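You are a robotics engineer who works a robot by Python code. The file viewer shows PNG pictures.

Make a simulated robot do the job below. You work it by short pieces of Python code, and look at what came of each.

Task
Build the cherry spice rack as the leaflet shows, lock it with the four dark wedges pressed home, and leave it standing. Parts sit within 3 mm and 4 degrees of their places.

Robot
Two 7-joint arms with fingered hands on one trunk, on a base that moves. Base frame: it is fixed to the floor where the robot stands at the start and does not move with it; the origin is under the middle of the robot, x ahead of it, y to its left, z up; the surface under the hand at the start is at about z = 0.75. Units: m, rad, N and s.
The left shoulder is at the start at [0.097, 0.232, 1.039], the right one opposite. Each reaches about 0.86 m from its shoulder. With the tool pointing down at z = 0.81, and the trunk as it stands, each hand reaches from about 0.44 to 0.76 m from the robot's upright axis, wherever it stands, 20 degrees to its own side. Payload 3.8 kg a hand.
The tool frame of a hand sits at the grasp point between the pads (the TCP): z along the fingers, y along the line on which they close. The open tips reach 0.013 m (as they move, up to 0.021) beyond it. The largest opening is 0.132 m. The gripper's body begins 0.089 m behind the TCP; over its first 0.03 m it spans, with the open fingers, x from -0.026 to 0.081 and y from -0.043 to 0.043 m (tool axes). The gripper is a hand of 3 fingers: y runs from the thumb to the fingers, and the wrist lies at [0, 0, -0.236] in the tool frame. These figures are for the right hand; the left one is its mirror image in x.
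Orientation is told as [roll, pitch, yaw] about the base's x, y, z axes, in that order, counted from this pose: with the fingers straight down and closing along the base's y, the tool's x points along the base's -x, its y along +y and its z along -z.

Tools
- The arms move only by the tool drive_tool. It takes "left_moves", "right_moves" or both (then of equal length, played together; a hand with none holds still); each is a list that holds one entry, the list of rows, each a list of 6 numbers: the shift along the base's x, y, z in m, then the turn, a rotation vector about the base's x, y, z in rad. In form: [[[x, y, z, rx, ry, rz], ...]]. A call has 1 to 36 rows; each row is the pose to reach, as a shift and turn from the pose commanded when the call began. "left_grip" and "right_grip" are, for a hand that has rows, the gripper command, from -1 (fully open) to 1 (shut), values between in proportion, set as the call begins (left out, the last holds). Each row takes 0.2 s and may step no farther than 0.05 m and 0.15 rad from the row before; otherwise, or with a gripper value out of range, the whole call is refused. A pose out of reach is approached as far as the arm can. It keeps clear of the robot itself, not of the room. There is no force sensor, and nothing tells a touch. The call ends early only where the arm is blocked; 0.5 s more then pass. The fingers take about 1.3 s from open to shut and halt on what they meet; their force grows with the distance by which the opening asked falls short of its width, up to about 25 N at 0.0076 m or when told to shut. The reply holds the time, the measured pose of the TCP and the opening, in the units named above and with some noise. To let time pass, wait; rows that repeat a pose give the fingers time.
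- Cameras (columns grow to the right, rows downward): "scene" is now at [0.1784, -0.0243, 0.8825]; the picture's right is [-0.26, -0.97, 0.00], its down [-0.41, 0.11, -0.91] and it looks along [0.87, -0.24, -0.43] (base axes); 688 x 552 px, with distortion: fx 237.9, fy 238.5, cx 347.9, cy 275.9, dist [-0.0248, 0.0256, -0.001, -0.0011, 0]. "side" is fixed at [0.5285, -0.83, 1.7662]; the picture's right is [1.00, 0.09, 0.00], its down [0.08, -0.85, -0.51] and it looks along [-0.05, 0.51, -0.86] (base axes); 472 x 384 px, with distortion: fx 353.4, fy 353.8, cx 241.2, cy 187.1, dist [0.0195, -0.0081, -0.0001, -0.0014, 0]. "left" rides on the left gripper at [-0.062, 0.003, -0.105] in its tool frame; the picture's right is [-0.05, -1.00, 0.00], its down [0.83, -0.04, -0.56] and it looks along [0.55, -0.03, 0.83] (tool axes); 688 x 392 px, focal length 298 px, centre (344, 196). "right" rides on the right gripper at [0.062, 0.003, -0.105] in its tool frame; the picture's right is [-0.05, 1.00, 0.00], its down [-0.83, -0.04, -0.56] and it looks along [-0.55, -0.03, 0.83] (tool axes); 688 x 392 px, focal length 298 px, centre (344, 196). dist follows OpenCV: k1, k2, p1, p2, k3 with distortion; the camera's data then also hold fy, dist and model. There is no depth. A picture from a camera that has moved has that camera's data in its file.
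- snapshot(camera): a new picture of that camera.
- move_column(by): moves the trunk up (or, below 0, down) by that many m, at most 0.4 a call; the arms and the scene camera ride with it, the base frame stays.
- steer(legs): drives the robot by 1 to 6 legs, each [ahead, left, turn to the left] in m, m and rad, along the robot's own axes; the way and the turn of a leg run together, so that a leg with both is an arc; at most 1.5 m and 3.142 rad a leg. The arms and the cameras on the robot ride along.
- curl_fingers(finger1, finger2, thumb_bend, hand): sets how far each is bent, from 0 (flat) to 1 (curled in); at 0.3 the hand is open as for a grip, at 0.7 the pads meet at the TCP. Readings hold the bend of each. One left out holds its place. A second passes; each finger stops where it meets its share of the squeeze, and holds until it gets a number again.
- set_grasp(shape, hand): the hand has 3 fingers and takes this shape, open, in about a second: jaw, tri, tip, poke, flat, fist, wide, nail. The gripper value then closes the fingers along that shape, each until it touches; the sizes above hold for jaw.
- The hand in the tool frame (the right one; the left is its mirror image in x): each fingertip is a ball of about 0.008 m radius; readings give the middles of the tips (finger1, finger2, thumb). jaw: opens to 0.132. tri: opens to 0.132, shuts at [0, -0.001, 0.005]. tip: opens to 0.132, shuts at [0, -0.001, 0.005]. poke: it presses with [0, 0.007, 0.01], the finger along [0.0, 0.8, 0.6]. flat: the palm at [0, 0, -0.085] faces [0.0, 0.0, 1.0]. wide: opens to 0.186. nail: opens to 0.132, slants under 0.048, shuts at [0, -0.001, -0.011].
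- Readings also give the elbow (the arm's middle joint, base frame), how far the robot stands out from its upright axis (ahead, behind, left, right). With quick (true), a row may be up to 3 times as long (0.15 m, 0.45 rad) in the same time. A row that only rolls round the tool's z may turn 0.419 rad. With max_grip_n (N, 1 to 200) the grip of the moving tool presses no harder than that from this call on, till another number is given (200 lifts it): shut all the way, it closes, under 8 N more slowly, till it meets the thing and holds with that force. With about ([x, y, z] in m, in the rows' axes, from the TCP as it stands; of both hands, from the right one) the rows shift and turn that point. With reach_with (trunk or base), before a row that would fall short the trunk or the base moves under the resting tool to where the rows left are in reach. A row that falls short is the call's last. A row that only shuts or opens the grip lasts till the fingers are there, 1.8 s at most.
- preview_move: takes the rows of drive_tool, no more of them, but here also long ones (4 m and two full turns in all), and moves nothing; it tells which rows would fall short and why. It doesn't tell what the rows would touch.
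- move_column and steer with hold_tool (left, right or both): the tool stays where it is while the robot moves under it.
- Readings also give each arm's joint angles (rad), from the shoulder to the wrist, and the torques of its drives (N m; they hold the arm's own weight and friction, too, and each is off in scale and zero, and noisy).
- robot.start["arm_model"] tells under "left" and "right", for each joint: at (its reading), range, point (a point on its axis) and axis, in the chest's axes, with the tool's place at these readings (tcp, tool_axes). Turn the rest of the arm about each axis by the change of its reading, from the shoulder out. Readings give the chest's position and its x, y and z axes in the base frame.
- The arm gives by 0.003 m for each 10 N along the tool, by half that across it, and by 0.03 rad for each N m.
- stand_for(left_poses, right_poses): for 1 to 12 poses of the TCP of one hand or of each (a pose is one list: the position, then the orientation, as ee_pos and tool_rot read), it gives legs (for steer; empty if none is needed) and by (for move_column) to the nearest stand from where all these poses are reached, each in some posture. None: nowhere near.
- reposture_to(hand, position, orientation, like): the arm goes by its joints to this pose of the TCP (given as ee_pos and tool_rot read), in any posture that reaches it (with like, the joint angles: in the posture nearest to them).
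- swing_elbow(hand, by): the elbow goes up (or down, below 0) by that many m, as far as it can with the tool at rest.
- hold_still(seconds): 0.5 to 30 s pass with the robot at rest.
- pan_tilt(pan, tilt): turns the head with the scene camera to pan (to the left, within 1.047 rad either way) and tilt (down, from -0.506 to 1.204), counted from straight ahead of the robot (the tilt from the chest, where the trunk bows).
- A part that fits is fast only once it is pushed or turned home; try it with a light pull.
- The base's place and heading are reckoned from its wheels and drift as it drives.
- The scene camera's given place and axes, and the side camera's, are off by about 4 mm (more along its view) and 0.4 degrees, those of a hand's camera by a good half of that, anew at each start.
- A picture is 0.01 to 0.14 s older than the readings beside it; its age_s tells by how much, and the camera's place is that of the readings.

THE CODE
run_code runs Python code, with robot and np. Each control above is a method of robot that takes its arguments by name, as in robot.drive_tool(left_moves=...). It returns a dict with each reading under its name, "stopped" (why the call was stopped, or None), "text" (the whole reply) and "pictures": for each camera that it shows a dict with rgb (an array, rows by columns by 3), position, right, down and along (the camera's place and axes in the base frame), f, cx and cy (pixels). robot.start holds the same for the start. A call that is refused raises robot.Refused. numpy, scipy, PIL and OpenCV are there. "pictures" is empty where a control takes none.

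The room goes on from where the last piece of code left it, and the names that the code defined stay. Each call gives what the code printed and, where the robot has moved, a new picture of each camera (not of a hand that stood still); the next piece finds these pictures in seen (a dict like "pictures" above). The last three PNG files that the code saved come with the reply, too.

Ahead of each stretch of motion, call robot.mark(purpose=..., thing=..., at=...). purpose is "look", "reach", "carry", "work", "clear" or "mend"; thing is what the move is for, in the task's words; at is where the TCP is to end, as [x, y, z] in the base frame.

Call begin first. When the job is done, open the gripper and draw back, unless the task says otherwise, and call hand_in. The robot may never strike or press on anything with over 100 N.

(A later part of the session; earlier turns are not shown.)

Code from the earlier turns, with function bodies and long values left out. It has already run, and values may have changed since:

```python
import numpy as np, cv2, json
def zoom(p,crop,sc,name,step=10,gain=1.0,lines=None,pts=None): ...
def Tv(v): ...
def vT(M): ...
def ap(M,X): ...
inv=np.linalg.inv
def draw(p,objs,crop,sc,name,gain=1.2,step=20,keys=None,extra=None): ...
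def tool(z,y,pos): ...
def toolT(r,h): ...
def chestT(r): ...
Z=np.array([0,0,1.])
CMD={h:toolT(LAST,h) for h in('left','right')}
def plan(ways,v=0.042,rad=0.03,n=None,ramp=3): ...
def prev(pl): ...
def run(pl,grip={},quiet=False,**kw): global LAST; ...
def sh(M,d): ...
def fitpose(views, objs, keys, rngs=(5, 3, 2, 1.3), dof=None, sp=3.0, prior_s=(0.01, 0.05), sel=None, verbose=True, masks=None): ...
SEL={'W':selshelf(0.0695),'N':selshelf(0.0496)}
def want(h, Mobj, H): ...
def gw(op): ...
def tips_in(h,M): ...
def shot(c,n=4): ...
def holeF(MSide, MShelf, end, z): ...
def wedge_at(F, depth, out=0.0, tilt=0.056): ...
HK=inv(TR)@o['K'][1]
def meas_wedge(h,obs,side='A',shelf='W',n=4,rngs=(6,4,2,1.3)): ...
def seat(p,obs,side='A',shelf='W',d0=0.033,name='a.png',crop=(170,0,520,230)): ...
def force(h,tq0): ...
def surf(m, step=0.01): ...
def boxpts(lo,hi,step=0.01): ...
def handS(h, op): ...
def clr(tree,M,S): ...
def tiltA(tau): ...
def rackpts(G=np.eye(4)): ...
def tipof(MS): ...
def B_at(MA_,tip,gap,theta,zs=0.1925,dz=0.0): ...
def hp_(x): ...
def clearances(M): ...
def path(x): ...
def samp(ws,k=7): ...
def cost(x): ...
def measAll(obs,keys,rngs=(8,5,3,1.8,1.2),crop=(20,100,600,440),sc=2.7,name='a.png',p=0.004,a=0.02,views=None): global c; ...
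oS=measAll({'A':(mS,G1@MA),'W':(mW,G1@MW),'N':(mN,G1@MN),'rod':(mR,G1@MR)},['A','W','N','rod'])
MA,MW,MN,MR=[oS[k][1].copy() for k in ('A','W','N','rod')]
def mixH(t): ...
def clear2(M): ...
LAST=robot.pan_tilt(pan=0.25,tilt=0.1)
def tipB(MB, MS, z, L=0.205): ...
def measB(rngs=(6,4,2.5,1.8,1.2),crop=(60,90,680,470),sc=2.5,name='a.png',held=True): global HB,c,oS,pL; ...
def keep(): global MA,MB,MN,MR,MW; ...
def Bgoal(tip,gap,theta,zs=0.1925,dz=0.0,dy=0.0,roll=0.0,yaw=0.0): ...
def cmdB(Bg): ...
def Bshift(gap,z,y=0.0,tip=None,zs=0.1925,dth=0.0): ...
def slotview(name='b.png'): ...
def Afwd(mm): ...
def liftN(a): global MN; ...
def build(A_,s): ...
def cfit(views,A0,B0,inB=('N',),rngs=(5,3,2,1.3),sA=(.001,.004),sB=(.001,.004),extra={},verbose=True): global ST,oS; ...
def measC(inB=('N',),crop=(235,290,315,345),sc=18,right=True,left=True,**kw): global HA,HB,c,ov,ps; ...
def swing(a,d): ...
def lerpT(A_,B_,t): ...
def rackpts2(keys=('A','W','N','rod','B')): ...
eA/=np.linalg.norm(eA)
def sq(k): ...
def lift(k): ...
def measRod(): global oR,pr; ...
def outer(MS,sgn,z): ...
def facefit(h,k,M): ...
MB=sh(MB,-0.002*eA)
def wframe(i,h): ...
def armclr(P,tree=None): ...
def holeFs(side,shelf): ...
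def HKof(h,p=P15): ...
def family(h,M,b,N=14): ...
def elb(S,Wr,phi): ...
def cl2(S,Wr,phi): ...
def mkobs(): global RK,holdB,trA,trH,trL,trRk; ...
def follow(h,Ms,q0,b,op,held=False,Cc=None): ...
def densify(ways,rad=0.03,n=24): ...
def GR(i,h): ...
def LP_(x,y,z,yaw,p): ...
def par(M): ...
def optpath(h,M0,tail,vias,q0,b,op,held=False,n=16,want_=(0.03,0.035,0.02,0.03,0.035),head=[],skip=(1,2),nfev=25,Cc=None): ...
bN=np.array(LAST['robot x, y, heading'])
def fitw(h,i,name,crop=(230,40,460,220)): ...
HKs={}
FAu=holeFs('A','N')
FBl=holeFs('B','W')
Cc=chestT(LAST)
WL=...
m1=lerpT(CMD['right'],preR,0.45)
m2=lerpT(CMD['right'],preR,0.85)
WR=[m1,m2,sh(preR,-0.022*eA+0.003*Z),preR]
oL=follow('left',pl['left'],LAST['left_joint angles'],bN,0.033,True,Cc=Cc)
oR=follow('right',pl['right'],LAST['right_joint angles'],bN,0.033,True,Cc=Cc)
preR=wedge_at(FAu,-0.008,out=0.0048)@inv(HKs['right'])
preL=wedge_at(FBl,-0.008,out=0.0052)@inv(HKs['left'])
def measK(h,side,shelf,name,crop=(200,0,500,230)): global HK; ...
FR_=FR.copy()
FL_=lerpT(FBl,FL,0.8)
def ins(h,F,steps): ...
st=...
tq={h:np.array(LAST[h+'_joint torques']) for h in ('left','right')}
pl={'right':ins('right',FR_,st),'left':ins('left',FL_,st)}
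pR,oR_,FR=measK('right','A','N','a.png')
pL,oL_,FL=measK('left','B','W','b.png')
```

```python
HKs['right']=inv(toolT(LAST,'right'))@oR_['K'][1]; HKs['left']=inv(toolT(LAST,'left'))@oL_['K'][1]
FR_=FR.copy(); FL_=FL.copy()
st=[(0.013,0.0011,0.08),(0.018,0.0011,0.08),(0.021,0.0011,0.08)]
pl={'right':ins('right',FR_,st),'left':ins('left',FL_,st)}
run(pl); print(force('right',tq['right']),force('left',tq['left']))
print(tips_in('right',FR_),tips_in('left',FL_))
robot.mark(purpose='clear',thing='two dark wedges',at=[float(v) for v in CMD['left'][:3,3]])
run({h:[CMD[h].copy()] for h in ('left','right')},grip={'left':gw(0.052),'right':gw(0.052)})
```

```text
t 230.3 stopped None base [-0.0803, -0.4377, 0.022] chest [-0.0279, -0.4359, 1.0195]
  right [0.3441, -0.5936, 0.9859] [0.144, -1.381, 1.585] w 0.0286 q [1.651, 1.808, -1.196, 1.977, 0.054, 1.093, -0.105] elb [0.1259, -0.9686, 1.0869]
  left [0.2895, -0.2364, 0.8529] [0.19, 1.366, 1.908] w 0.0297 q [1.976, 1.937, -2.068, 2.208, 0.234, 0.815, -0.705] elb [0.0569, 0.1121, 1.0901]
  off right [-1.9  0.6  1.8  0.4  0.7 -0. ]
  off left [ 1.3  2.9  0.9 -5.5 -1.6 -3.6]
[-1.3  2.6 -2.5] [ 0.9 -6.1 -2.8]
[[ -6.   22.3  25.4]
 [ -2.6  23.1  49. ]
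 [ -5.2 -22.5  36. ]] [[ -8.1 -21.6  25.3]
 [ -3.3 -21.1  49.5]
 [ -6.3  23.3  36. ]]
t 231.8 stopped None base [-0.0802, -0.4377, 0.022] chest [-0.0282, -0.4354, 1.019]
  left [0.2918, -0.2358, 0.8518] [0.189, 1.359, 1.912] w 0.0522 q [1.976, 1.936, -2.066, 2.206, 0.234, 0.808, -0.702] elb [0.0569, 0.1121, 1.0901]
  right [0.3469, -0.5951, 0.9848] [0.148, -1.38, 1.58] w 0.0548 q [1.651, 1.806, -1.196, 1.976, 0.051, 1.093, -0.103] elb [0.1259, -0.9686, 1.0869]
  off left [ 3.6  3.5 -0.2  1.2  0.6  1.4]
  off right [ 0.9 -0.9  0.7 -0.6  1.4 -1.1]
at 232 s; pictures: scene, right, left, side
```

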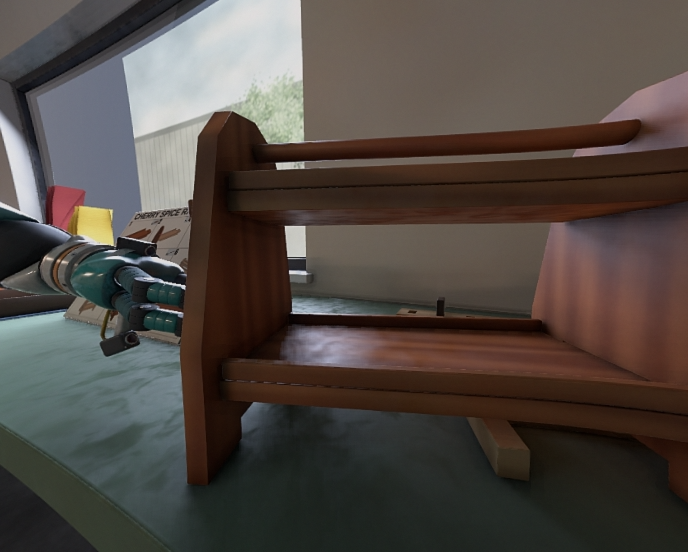

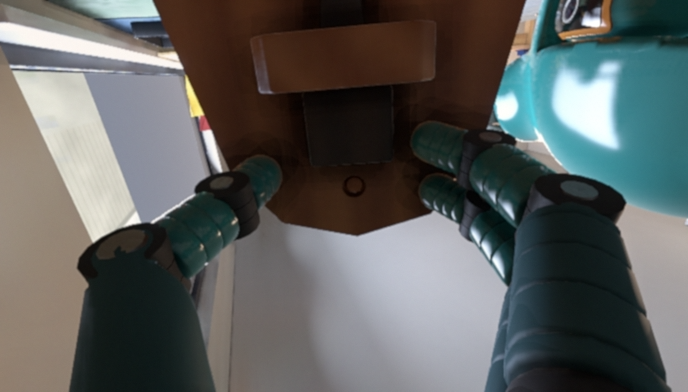

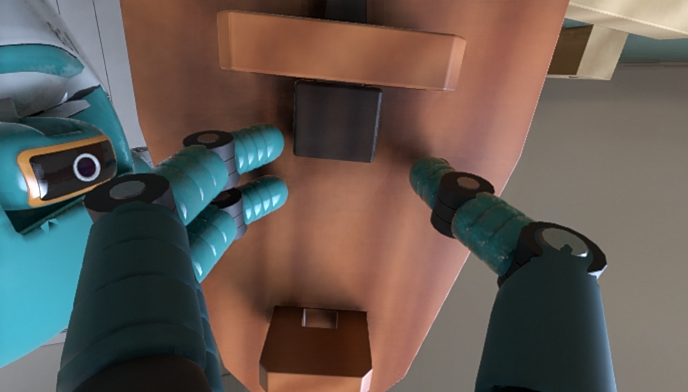

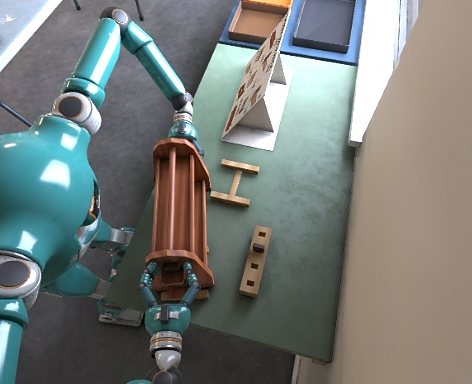

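```python
print(LAST['text'])
c=shot('scene',8); pr=shot('right',5); pl_=shot('left',5)
for v in (c,pr,pl_):
    o=fitpose([v],dict(oS),[('A','W','N','rod','B')],rngs=(10,6,3,1.5),dof=[[.01,.01,.003,.004,.004,.01]],sel=SEL)
    print('A',(o['A'][1][:3,3]-MA[:3,3])*1000,'B',(o['B'][1][:3,3]-MB[:3,3])*1000)
    if v is c: oc=o
draw(c,oc,(100,60,688,500),2.0,'c.png',gain=1.6)
oKR,FR=seat(pr,dict(oc),'A','N',d0=[0.031,0.035],name='a.png'); oKL,FL=seat(pl_,dict(oc),'B','W',d0=[0.031,0.035],name='b.png')
```

```text
time_s: 231.8
left_ee_pos: [0.2918, -0.2358, 0.8518]
left_tool_rot: [0.189, 1.359, 1.912]
left_grip_width: 0.0522
left_shape: wide
left_bend: [0.54, 0.55, 0.54]
left_fingertips: [[-0.0121, 0.0337, 0.0053], [0.0113, 0.0342, 0.0043], [0.0003, -0.0354, 0.0044]]
left_joint angles: [1.976, 1.936, -2.066, 2.206, 0.234, 0.808, -0.702]
left_joint torques: [4.43, 0.02, 4.97, 4.3, 0.0, 1.13, -0.04]
left_elbow: [0.0569, 0.1121, 1.0901]
right_ee_pos: [0.3469, -0.5951, 0.9848]
right_tool_rot: [0.148, -1.38, 1.58]
right_grip_width: 0.0548
right_shape: wide
right_bend: [0.54, 0.51, 0.54]
right_fingertips: [[0.0121, 0.0334, 0.0046], [-0.0119, 0.0387, 0.0059], [0.0002, -0.0348, 0.0051]]
right_joint angles: [1.651, 1.806, -1.196, 1.976, 0.051, 1.093, -0.103]
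right_joint torques: [8.42, 5.33, 5.42, 0.65, 0.84, 0.57, 0.01]
right_elbow: [0.1259, -0.9686, 1.0869]
left joints allow a turn about the tool's z of: [2.269, -3.665]
right joints allow a turn about the tool's z of: [3.142, -2.967]
trunk travel left (down, up): [-0.32, 0.162]
robot x, y, heading: [-0.0802, -0.4377, 0.022]
stands out: [0.499, 0.285, 0.621, 0.612]
chest position: [-0.0282, -0.4354, 1.019]
chest axes: [[0.8533, 0.0206, -0.521], [-0.0242, 0.9997, -0.0002], [0.5209, 0.0128, 0.8535]]
head pan, tilt: [0.251, 0.099]
 fit 0:A n131 0.17 | 0:W n735 0.64 | 0:N n750 0.24 | 0:rod n268 0.28 | 0:B n334 0.24  dx [ 0.1 -1.2 -0.2 -0.4  0.4  5.9]
A [-1.16  -0.298 -0.18 ] B [-3.018 -0.592 -0.06 ]
 fit 0:A n201 0.12 | 0:N n152 0.46 | 0:rod n28 0.71  dx [ 0.  -0.7 -0.8  0.1 -2.6 12.5]
A [-0.709 -0.116 -0.842] B [-4.626 -0.753 -1.671]
 fit 0:W n229 0.50 | 0:N n141 0.50 | 0:B n310 0.12  dx [ 0.  -1.9  2.  -3.8 -5.4  2.6]
A [-1.886 -0.342  2.031] B [-2.707 -0.479  0.322]
 fit 0:A n198 0.10 | 0:N n174 0.21  dx [-0.4  0.2 -0.8  0.2 -1.3 -0.4 -1.7  0.  -0.6 -0.5 -0.1  0.2]
 fit 0:K n33 0.24  dx [-0.  -0.6  1.9  2.2 -0.   0. ]
head above tenon [-0.  -0.6  7.4] [ 0.12 -0.    0.  ]
 fit 0:K n102 0.18  dx [-0.  -0.6  0.1  0.  -0.1  0. ]
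head above tenon [-0.  -0.6  1.6] [ 0. -0.  0.]
 fit 0:B n267 0.09 | 0:W n230 0.26  dx [-0.1 -0.2 -0.1  3.8  7.4 -1.8  1.  -0.4  0.1 -2.4 -0.1 -0.1]
 fit 0:K n128 0.41  dx [-0.1 -0.6 -3.9 -2.2 -0.3  0.1]
head above tenon [-0.1 -0.6  1.6] [-0.12 -0.02  0.  ]
 fit 0:K n103 0.19  dx [ 0.2 -0.6 -1.1 -2.7  0.   0. ]
head above tenon [ 0.2 -0.6  0.4] [-0.15  0.    0.  ]
at 232 s; pictures: c.png, a.png, b.png
```

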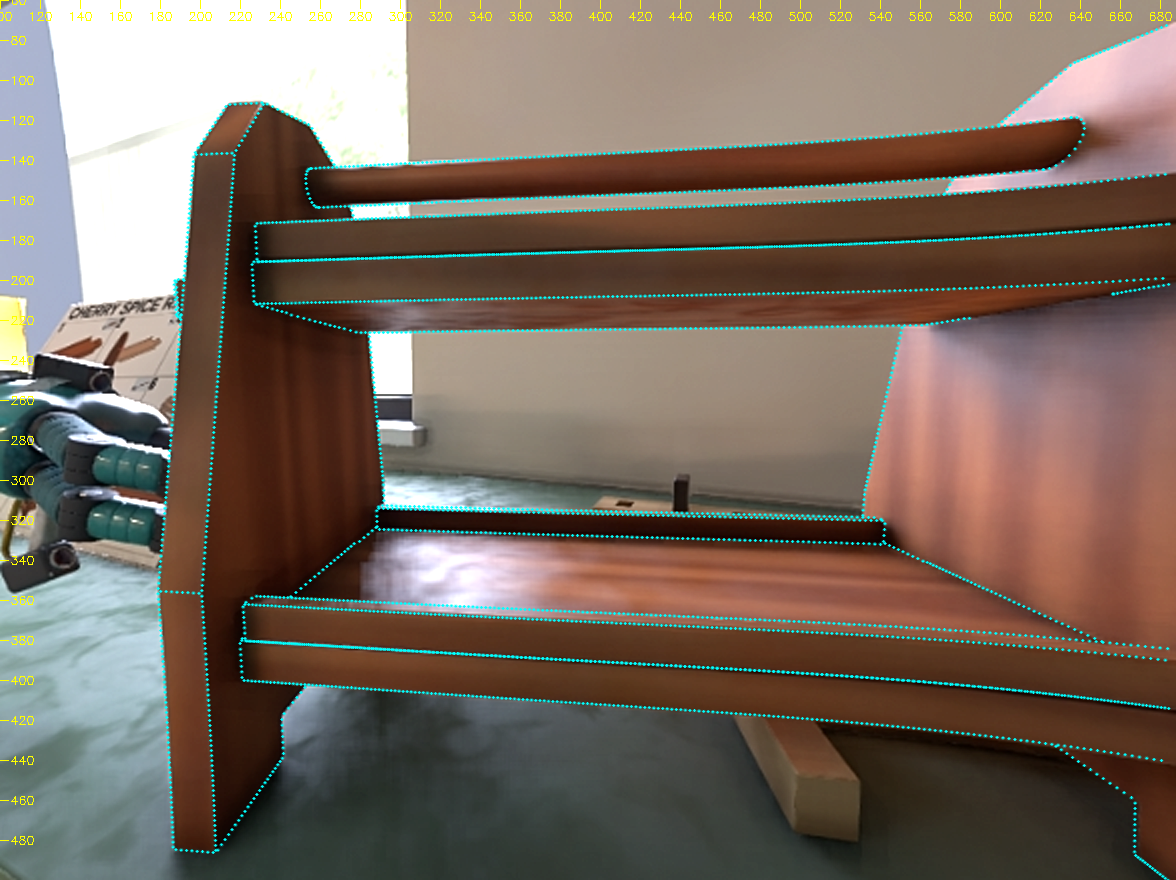

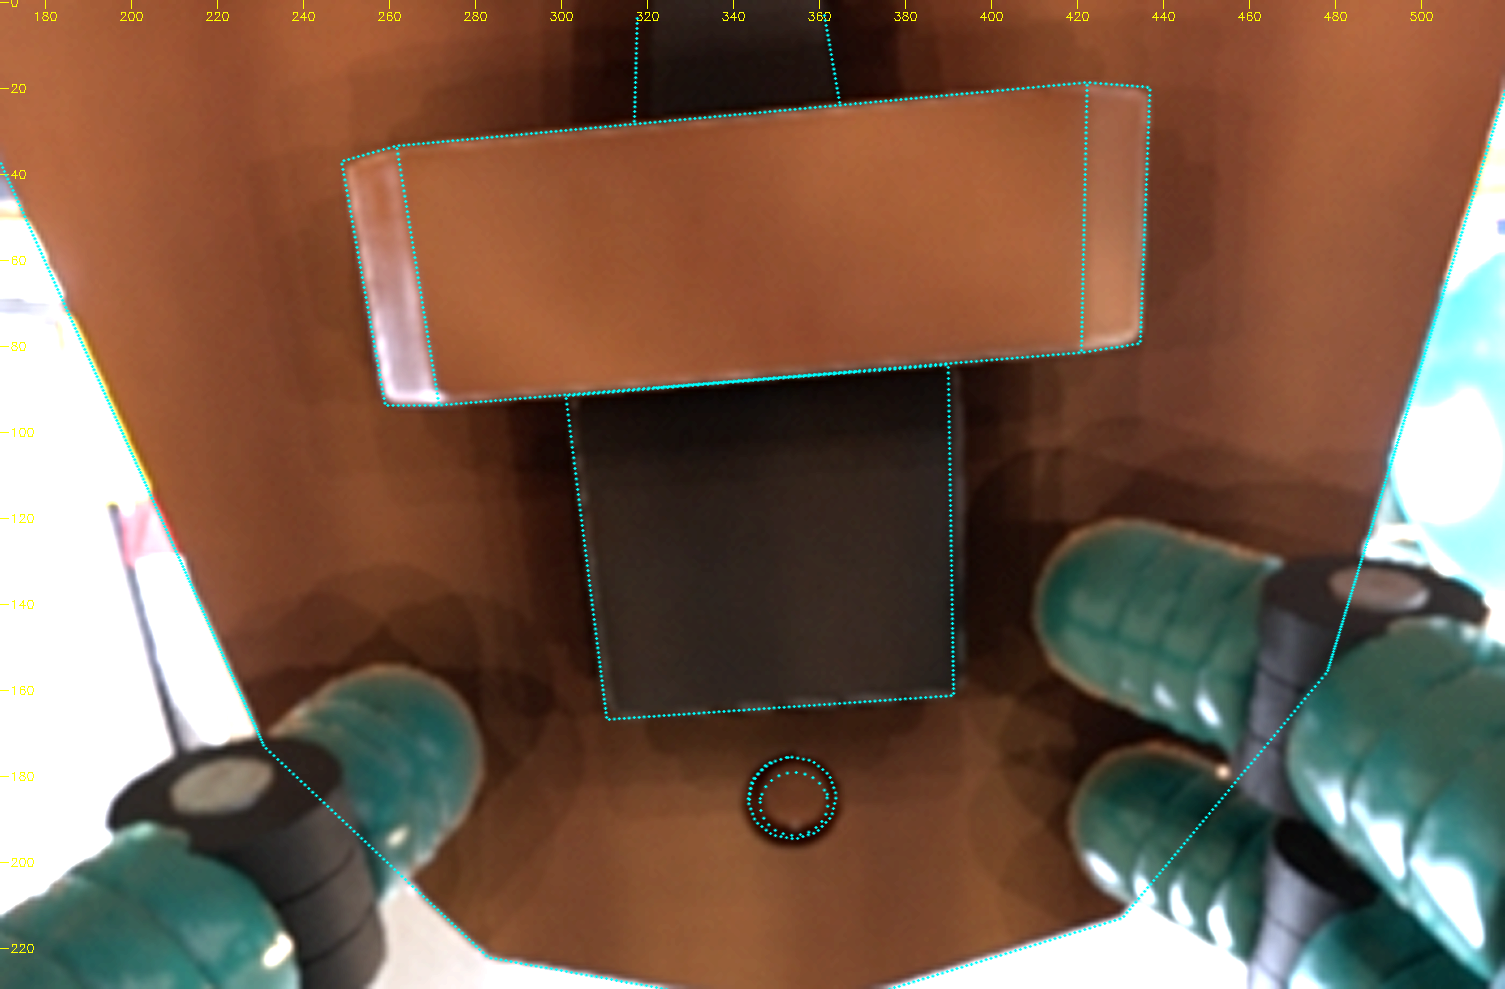

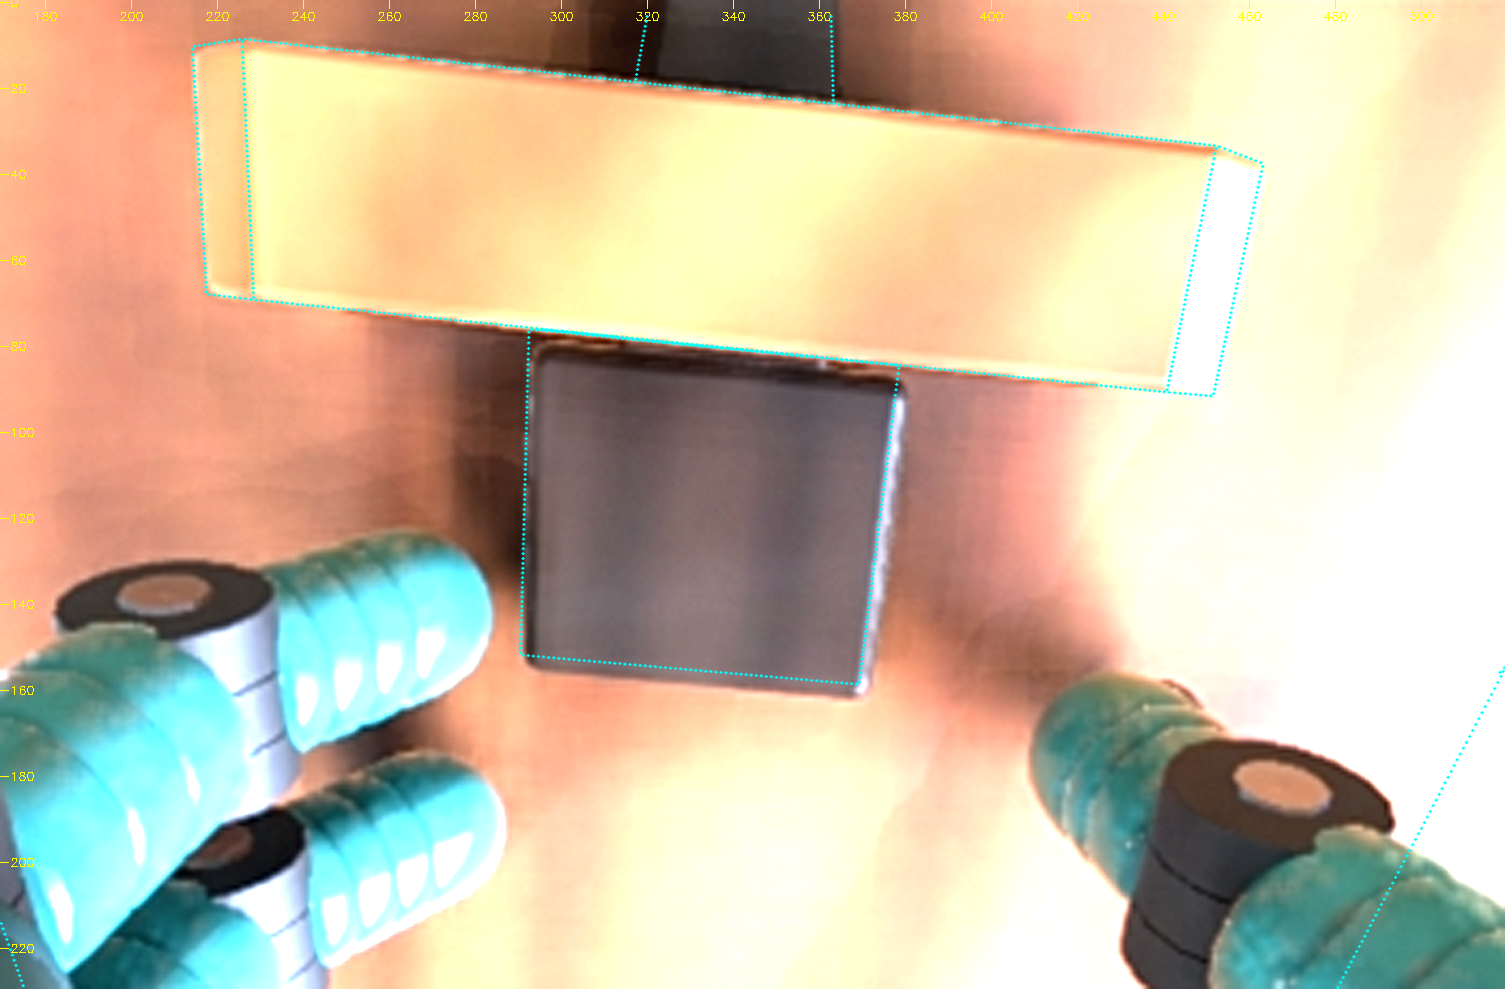

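```python
def faceF(o,side,shelf):
    F=holeF(o[side][1],o[shelf][1],-1,0); M=o[side][1]; c_=ap(inv(M),F[:3,3]); s=np.sign(c_[0]); return sh(F,M[:3,0]*(s*(0.0075+0.0067)-c_[0])),c_
FR,cR=faceF(oKR,'A','N'); FL,cL=faceF(oKL,'B','W'); print(cR,cL)
print(tips_in('right',FR),tips_in('left',FL))
oS={k:oc[k] for k in oS}; keep(); mkobs()
def pressp(h,F,ball,tp=(0.012,0.003,0.004),p=0.0):
    d=F[:3,0]; up=F[:3,2]; z_=np.cos(p)*d-np.sin(p)*up; y_=np.cross(up,d)*(1 if h=='right' else -1)
    M=tool(z_,y_,[0,0,0]); tp=np.array(tp)*[1 if h=='right' else -1,1,1]
    M[:3,3]=ap(F,ball)-M[:3,:3]@tp; return M
FF={'right':FR,'left':FL}
up1={h:pressp(h,FF[h],[-0.012,0,0.046],p=0.08) for h in FF}
up2={h:pressp(h,FF[h],[-0.006,0,0.046]) for h in FF}
w={h:[sh(lerpT(CMD[h],up1[h],0.3),-0.005*FF[h][:3,0]),up1[h]] for h in FF}
pl=plan(w,n=3,ramp=0.5,rad=0.005)
for h in FF: print(h,[np.round(ap(inv(FF[h]),M[:3,3])*1000,1) for M in [CMD[h]]+pl[h]+[up2[h]]])
```

```text
[ 0.016 -0.     0.2  ] [0.014 0.    0.065]
[[ -7.5  30.5  23.2]
 [ -1.7  35.1  46.7]
 [ -5.4 -38.   33. ]] [[ -6.6 -27.9  25.1]
 [ -2.7 -27.5  48.2]
 [ -4.6  41.6  34.6]]
right [array([-9. , -2.5, 34.4]), array([-15.4,  -2.7,  42.7]), array([-15.4,  -2.8,  51. ]), array([-15. ,  -3. ,  58.3]), array([-10.,  -3.,  58.])]
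left [array([-6.3,  2.2, 36.9]), array([-13.8,   2.5,  44.4]), array([-14.5,   2.7,  51.8]), array([-15. ,   3. ,  58.3]), array([-10.,   3.,  58.])]
at 232 s; pictures: none, as the robot has not moved
```

```python
robot.mark(purpose='reach',thing='heads of the two wedges',at=[float(v) for v in up2['left'][:3,3]])
run(pl,quiet=True)
up2={h:pressp(h,FF[h],[-0.0045,0,0.046]) for h in FF}
pl=plan({h:[up2[h]] for h in FF},n=4,ramp=1)
run(pl,grip={'left':1,'right':1},max_grip_n=12)
print(tips_in('right',FR),tips_in('left',FL)); print(LAST['right_fingertips'],LAST['left_fingertips'])
```

```text
t 235.0 stopped None base [-0.0803, -0.4377, 0.022] chest [-0.0273, -0.4358, 1.0186]
  right [0.3462, -0.5941, 1.0082] [0.436, -1.564, 1.297] w 0.0213 q [1.592, 1.791, -1.187, 1.969, 0.243, 1.131, -0.264] elb [0.1285, -0.9678, 1.0809]
  left [0.2886, -0.2382, 0.8718] [-2.114, 1.569, -0.38] w 0.0197 q [1.915, 1.887, -2.108, 2.175, 0.463, 0.983, -0.986] elb [0.0746, 0.1122, 1.0827]
  off right [-0.2 -0.5  0.4 -4.8  1.3 -1.4]
  off left [-0.  -1.3 -1.3  3.3 -0.3  2.2]
[[ -4.7  15.8  46.9]
 [ -3.8  16.2  70.3]
 [ -4.7 -21.7  58.7]] [[ -2.4 -15.7  45. ]
 [ -1.2 -14.6  68.4]
 [ -3.5  21.9  57.5]]
[[0.0116, 0.0185, 0.0043], [-0.0118, 0.0189, 0.0051], [-0.0003, -0.019, 0.0043]] [[-0.0117, 0.0185, 0.0048], [0.0117, 0.0174, 0.0059], [0.0008, -0.0191, 0.0037]]
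at 235 s; pictures: scene, right, left, side
```

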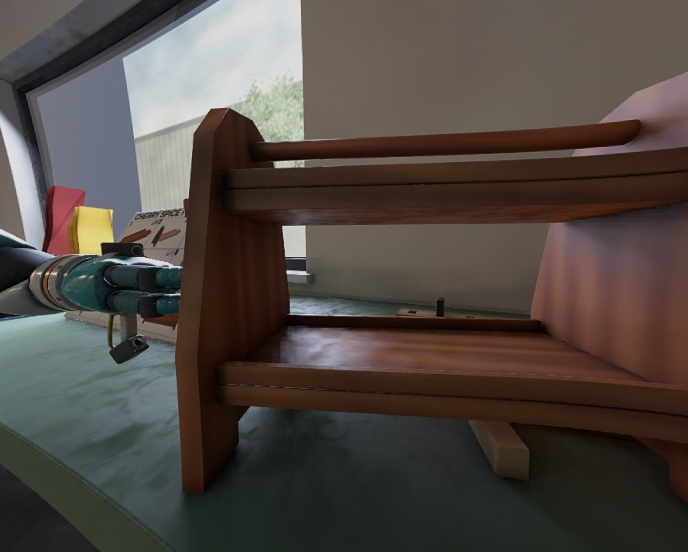

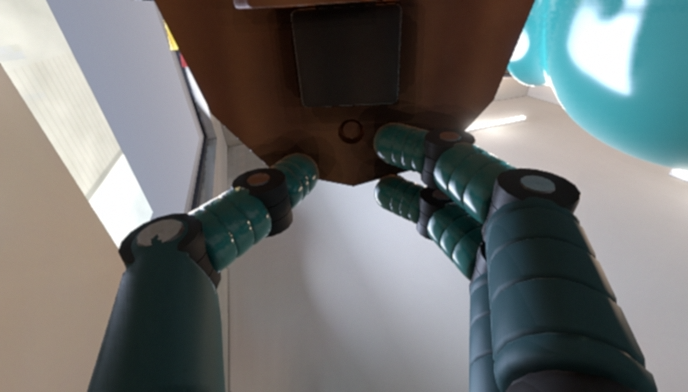

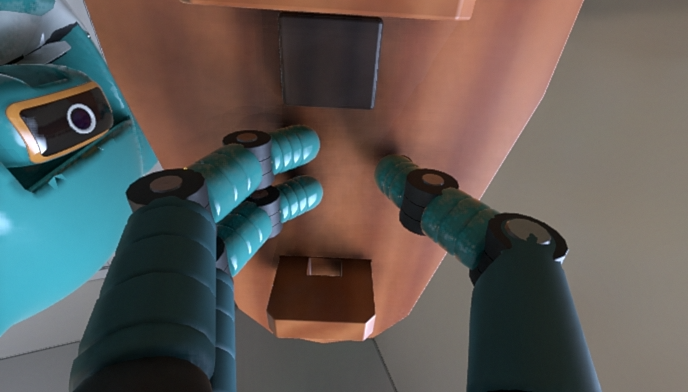

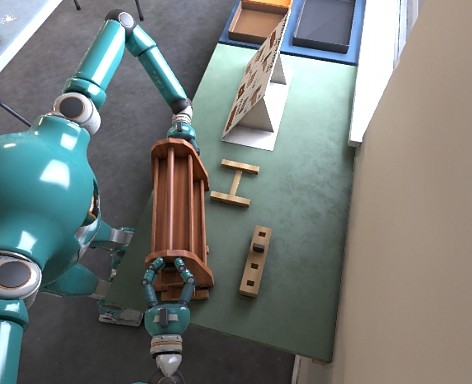

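```python
def rackfit(name='c.png',crop=(100,60,688,520),n=6):
    c=shot('scene',n)
    o=fitpose([c],dict(oS),[('A','W','N','rod','B')],rngs=(14,8,4,2,1.5),dof=[[.01,.01,.003,.004,.004,.02]],sel=SEL)
    print('A',(o['A'][1][:3,3]-MA[:3,3])*1000,'B',(o['B'][1][:3,3]-MB[:3,3])*1000)
    if name: draw(c,o,crop,2.0,name,gain=1.6)
    return o,c
oc,c=rackfit()
oc2,c2=rackfit(None)
pr=shot('right',3); pl_=shot('left',3)
zoom(pr,(0,0,688,392),1.6,'a.png',step=50,gain=2); zoom(pl_,(0,0,688,392),1.6,'b.png',step=50,gain=1.2)
```

```text
fit 0:A n134 0.15 | 0:W n743 0.59 | 0:N n749 0.24 | 0:rod n270 0.28 | 0:B n328 0.29  dx [-0.1 -0.7 -0.1 -1.2  0.3 13.4]
A [-0.754  0.011 -0.086] B [-4.929 -0.691  0.013]
 fit 0:A n134 0.14 | 0:W n742 0.59 | 0:N n748 0.24 | 0:rod n270 0.28 | 0:B n326 0.29  dx [-0.1 -0.7 -0.1 -1.1  0.3 13.4]
A [-0.743  0.011 -0.088] B [-4.931 -0.693  0.016]
at 236 s; pictures: c.png, a.png, b.png
```

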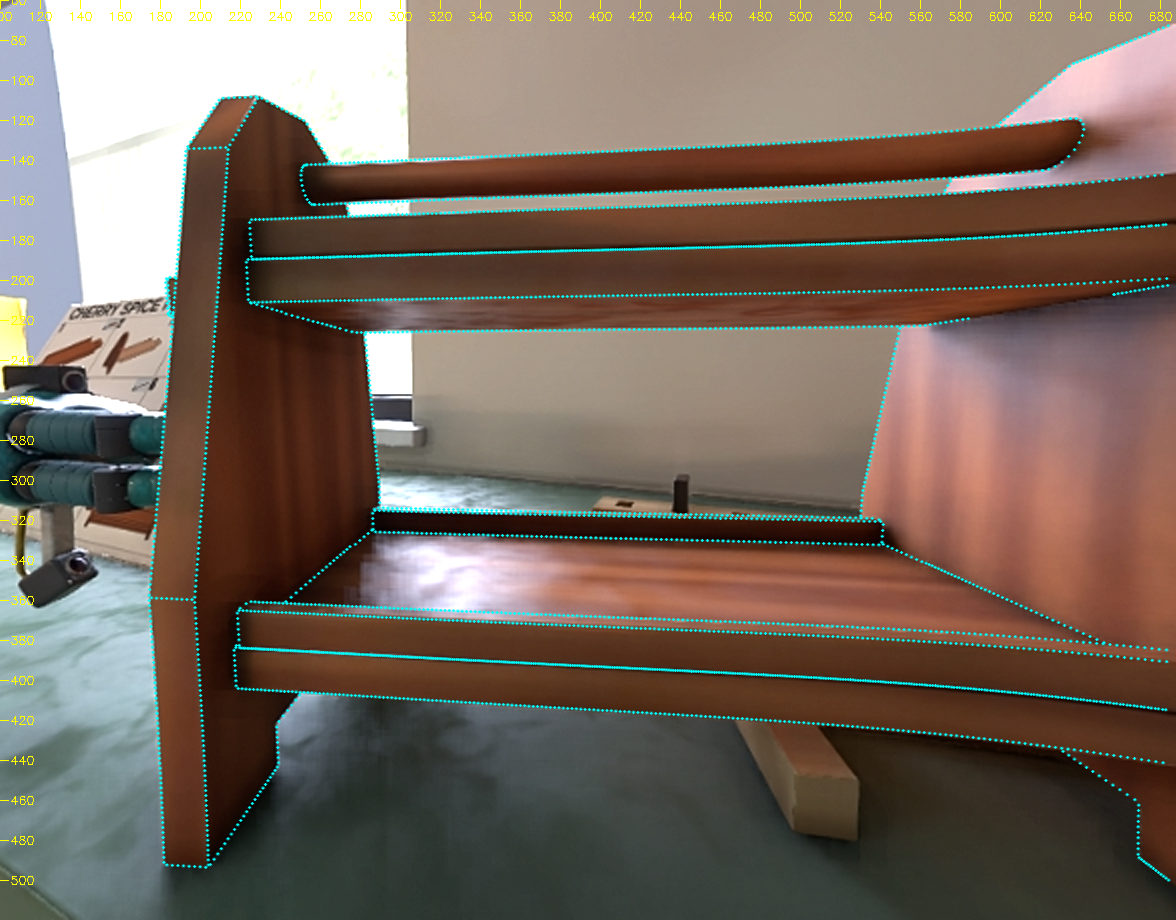

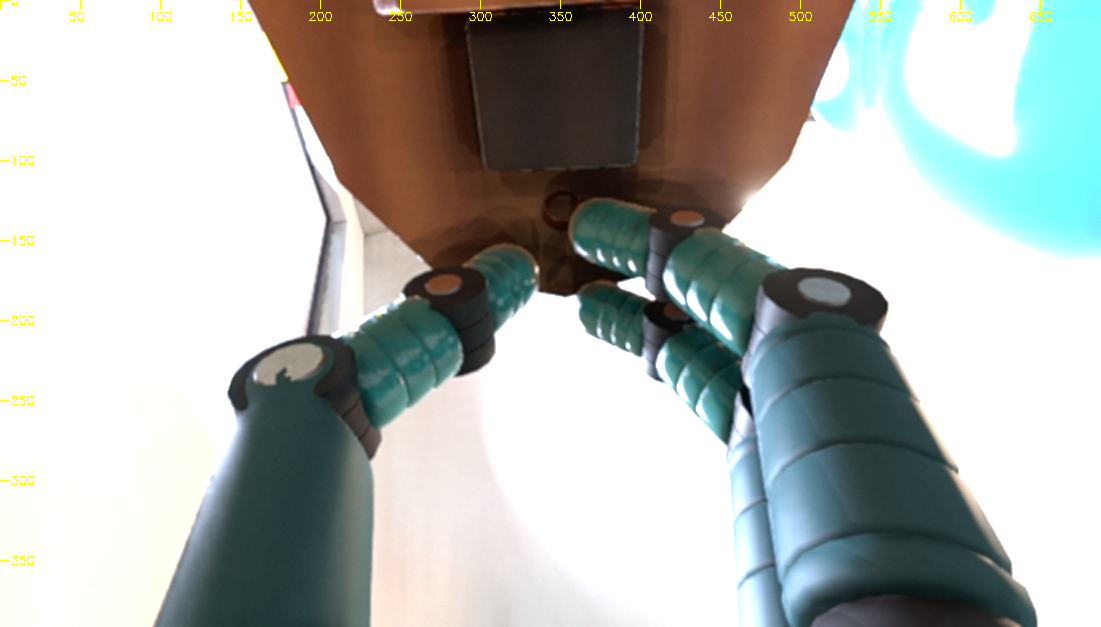

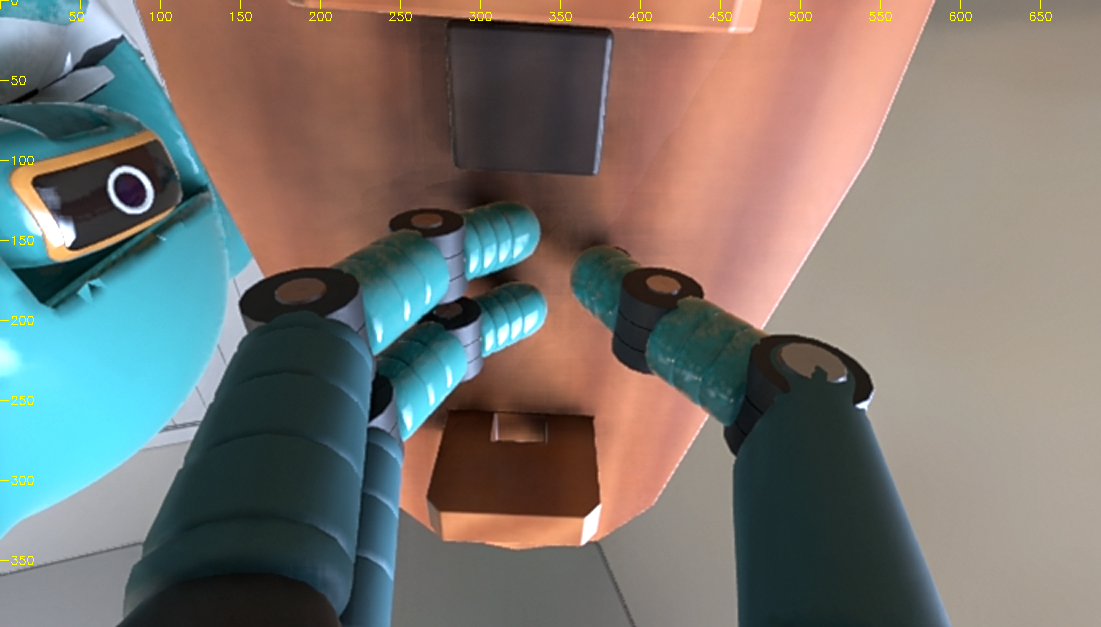

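```python
oS={k:oc[k] for k in oS}; keep(); mkobs()
pr=shot('right',5); pl_=shot('left',5)
oKR,FR=seat(pr,dict(oS),'A','N',d0=[0.0345],name='a.png',crop=(200,0,500,200)); oKL,FL=seat(pl_,dict(oS),'B','W',d0=[0.0345],name='b.png',crop=(200,0,500,200))
FR,cR=faceF(oKR,'A','N'); FL,cL=faceF(oKL,'B','W'); print(cR,cL)
print(tips_in('right',FR),tips_in('left',FL))
print((vT(inv(faceF(oS,'A','N')[0])@FR)*1000).round(1),(vT(inv(faceF(oS,'B','W')[0])@FL)*1000).round(1))
```

```text
fit 0:A n200 0.15 | 0:N n41 0.32  dx [ 0.4  0.2 -1.1  1.4 -0.4 -0.5 -0.   0.  -0.9  2.5 -0.1 -0. ]
 fit 0:K n41 0.11  dx [-0.  -0.7 -1.6  2.1 -0.   0. ]
head above tenon [-0.  -0.7  0.4] [ 0.12 -0.    0.  ]
 fit 0:B n218 0.11 | 0:W n109 0.25  dx [-0.9 -0.1 -1.4  4.2  4.4 -0.9  0.  -0.4 -1.1 -2.7  0.2  0. ]
 fit 0:K n129 0.25  dx [-0.1 -0.4 -0.8  2.1 -0.2  0.1]
head above tenon [-0.1 -0.4  1.2] [ 0.12 -0.01  0.01]
[0.013 0.    0.2  ] [ 0.014 -0.     0.065]
[[ -3.5  15.6  47.2]
 [ -2.6  15.9  70.6]
 [ -4.  -22.   59.1]] [[ -3.6 -10.6  46.1]
 [ -2.5  -9.5  69.5]
 [ -4.2  27.   58.7]]
[-0.3 -0.  -0.9 -1.4  0.4 -0. ] [ 0.6  0.3 -1.1 -4.2 -4.4  0. ]
at 236 s; pictures: a.png, b.png
```

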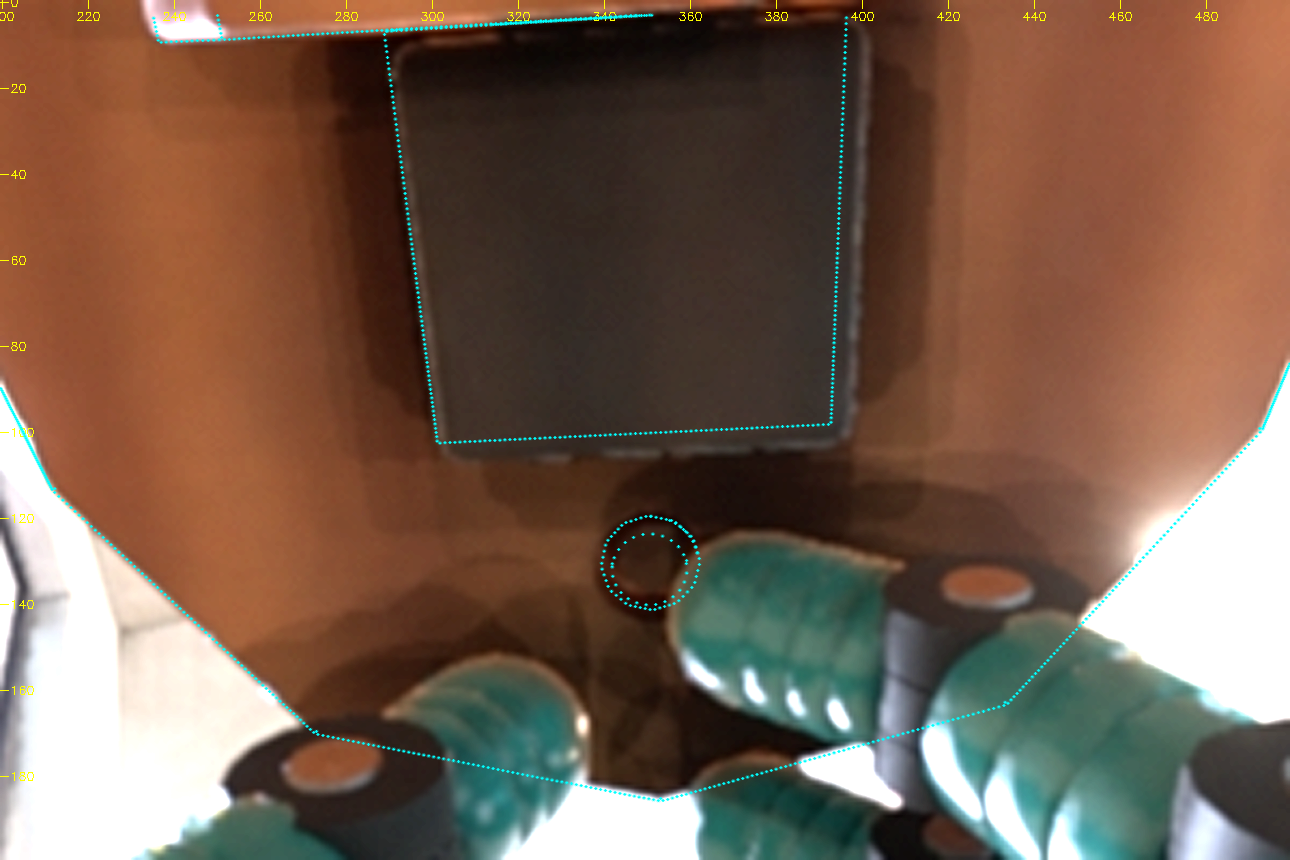

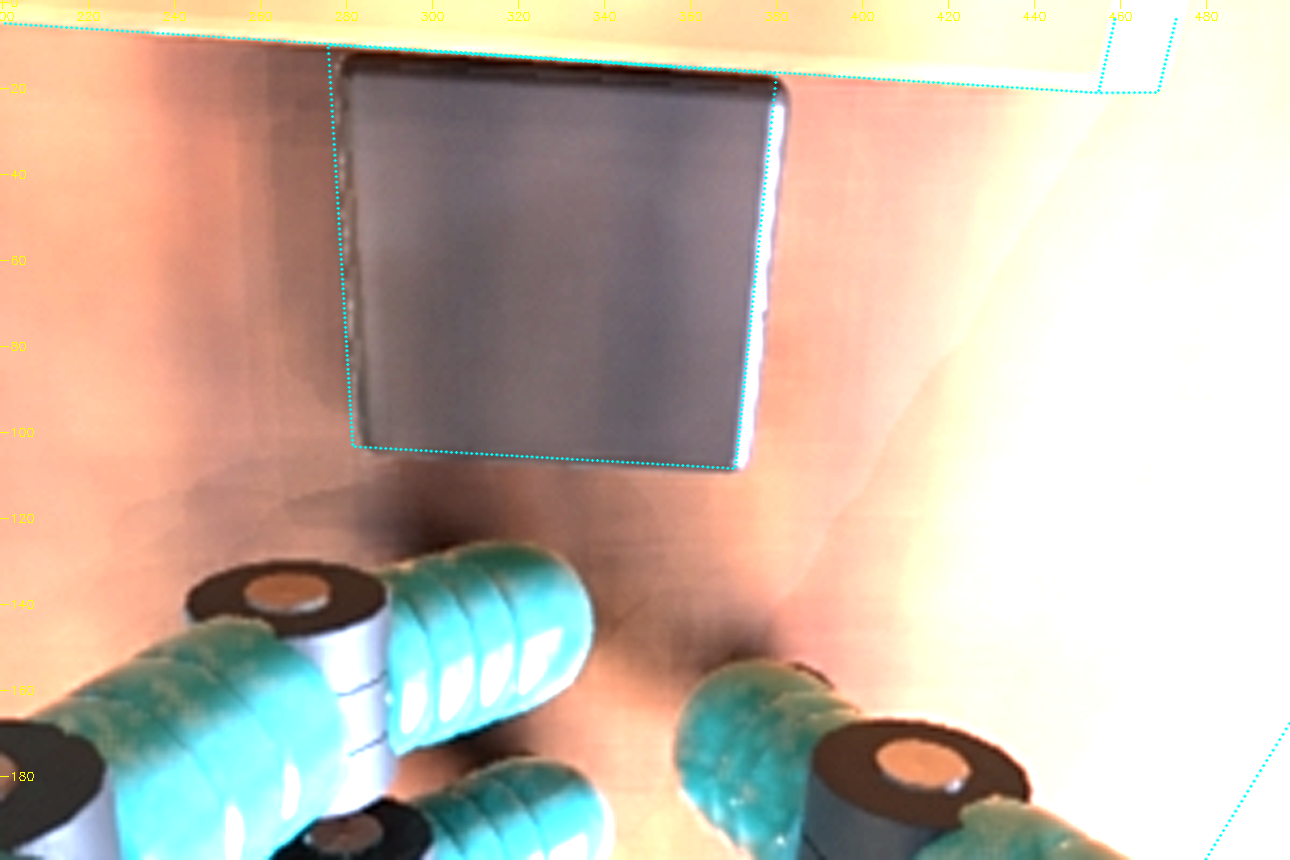

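```python
tq={h:np.array(LAST[h+'_joint torques']) for h in ('left','right')}; FF={'right':FR,'left':FL}
C0={h:CMD[h].copy() for h in FF}
robot.mark(purpose='work',thing='press two wedges home',at=[float(v) for v in CMD['left'][:3,3]-0.022*Z])
run({h:[sh(C0[h],-d*Z) for d in (0.004,0.008,0.0115,0.013)] for h in FF})
for h in FF: print(h,force(h,tq[h]),tips_in(h,FF[h]),LAST[h+'_fingertips'])
```

```text
t 236.8 stopped None base [-0.0802, -0.4377, 0.022] chest [-0.0277, -0.4358, 1.0186]
  right [0.3451, -0.5934, 0.9967] [-0.375, -1.569, 2.112] w 0.0 q [1.567, 1.778, -1.194, 1.967, 0.243, 1.131, -0.3] elb [0.1326, -0.9685, 1.0736]
  left [0.2873, -0.2373, 0.8613] [-2.771, 1.566, -1.039] w 0.0 q [1.887, 1.855, -2.117, 2.155, 0.48, 0.997, -1.03] elb [0.083, 0.11, 1.0802]
  off right [-1.3  0.2  1.9  0.2 -1.4  2.6]
  off left [-1.3 -0.4  1.2 -0.2 -1.   0.2]
right [-0.8 -0.9 -5.5] [[-3.2  0.9 34.9]
 [-3.1  0.9 58.7]
 [-3.9 -5.1 47.2]] [[0.0124, 0.0029, 0.0039], [-0.0114, 0.0029, 0.004], [0.0001, -0.0031, 0.0033]]
left [ 1.1  2.4 -4.1] [[-5.5  3.3 35.3]
 [-4.2  5.2 59.8]
 [-6.4 10.3 47.1]] [[-0.0121, 0.0035, 0.0038], [0.0124, 0.0016, 0.0052], [-0.0003, -0.0035, 0.0028]]
at 237 s; pictures: scene, right, left, side
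```

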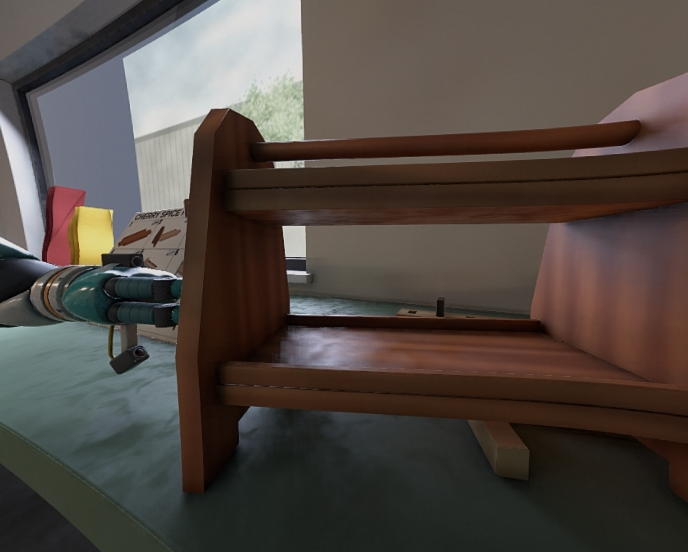

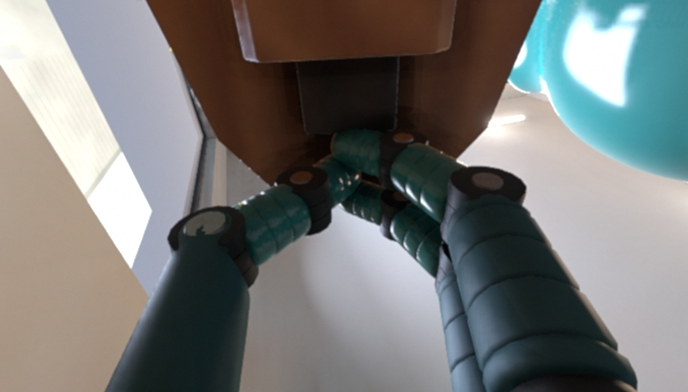

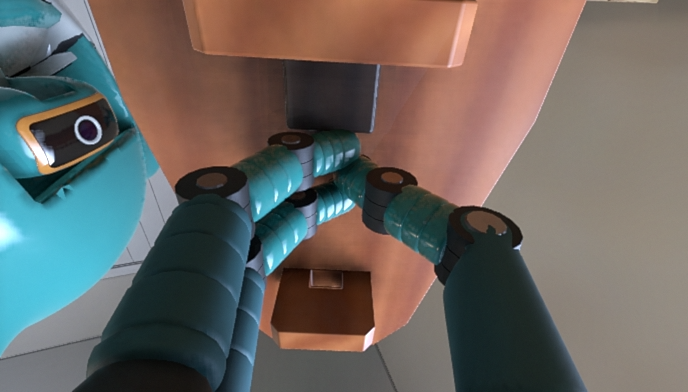

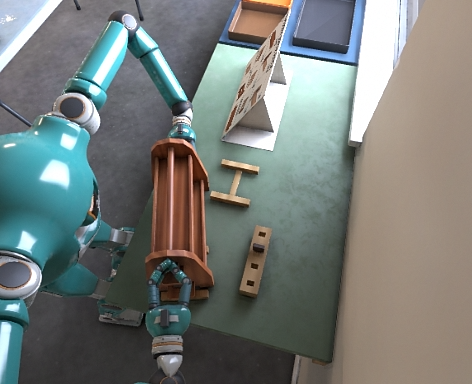

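```python
inw={'left':0.0025,'right':0.0008}
run({h:[sh(C0[h],-d*Z+inw[h]*k*FF[h][:3,0]) for d,k in ((0.0145,0.8),(0.0175,1),(0.0205,1),(0.023,1))] for h in FF})
for h in FF: print(h,force(h,tq[h]),tips_in(h,FF[h]),LAST[h+'_fingertips'])
pr=shot('right',5); pl_=shot('left',5)
oKR,FR2=seat(pr,dict(oS),'A','N',d0=[0.036],name='a.png',crop=(200,0,500,200)); oKL,FL2=seat(pl_,dict(oS),'B','W',d0=[0.036],name='b.png',crop=(200,0,500,200))
```

```text
t 237.8 stopped None base [-0.0802, -0.4377, 0.022] chest [-0.0299, -0.4348, 1.0195]
  right [0.3429, -0.5924, 0.9962] [-2.431, -1.56, -2.115] w 0.0 q [1.557, 1.772, -1.192, 1.962, 0.248, 1.134, -0.318] elb [0.1375, -0.9685, 1.0751]
  left [0.2863, -0.2381, 0.8617] [-2.893, 1.553, -1.166] w 0.0 q [1.873, 1.834, -2.115, 2.145, 0.497, 1.012, -1.056] elb [0.0887, 0.1085, 1.079]
  off right [-3.4  0.4 11.4 11.  -6.1  2.8]
  off left [ -2.8   1.2  11.6 -12.4  -5.7  -4.8]
right [ -2.2   0.4 -26.3] [[-1.7  1.8 34.8]
 [-1.9  3.  58.2]
 [-2.5 -3.1 46.8]] [[0.012, 0.0019, 0.004], [-0.0114, 0.0029, 0.004], [0.0001, -0.0031, 0.0033]]
left [  1.5  -0.9 -24.8] [[-5.9  2.9 35.3]
 [-3.7  4.  60.3]
 [-5.8  9.2 47.5]] [[-0.0125, 0.0028, 0.0026], [0.0124, 0.0016, 0.0052], [-0.0003, -0.0035, 0.0028]]
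 fit 0:A n197 0.10 | 0:N n130 0.19  dx [-1.4 -1.  -0.7  2.   1.4 -0.6 -0.8  1.5 -1.1 -4.  -0.2  0. ]
 fit 0:K n48 0.33  dx [-0.1 -0.4 -1.2  1.9 -0.1 -0. ]
head above tenon [-0.1 -0.4 -0.7] [ 0.11 -0.   -0.  ]
 fit 0:B n200 0.06 | 0:W n205 0.23  dx [ 0.3  0.5  0.4  2.9  5.  -1.4  1.2  0.4  0.4 -3.6 -0.4 -0.3]
 fit 0:K n57 0.48  dx [ 0.1 -0.6  0.2 -5.6  0.1  0. ]
head above tenon [ 0.1 -0.6  0.7] [-0.32  0.    0.  ]
at 238 s; pictures: scene, right, left, side, a.png, b.png
```

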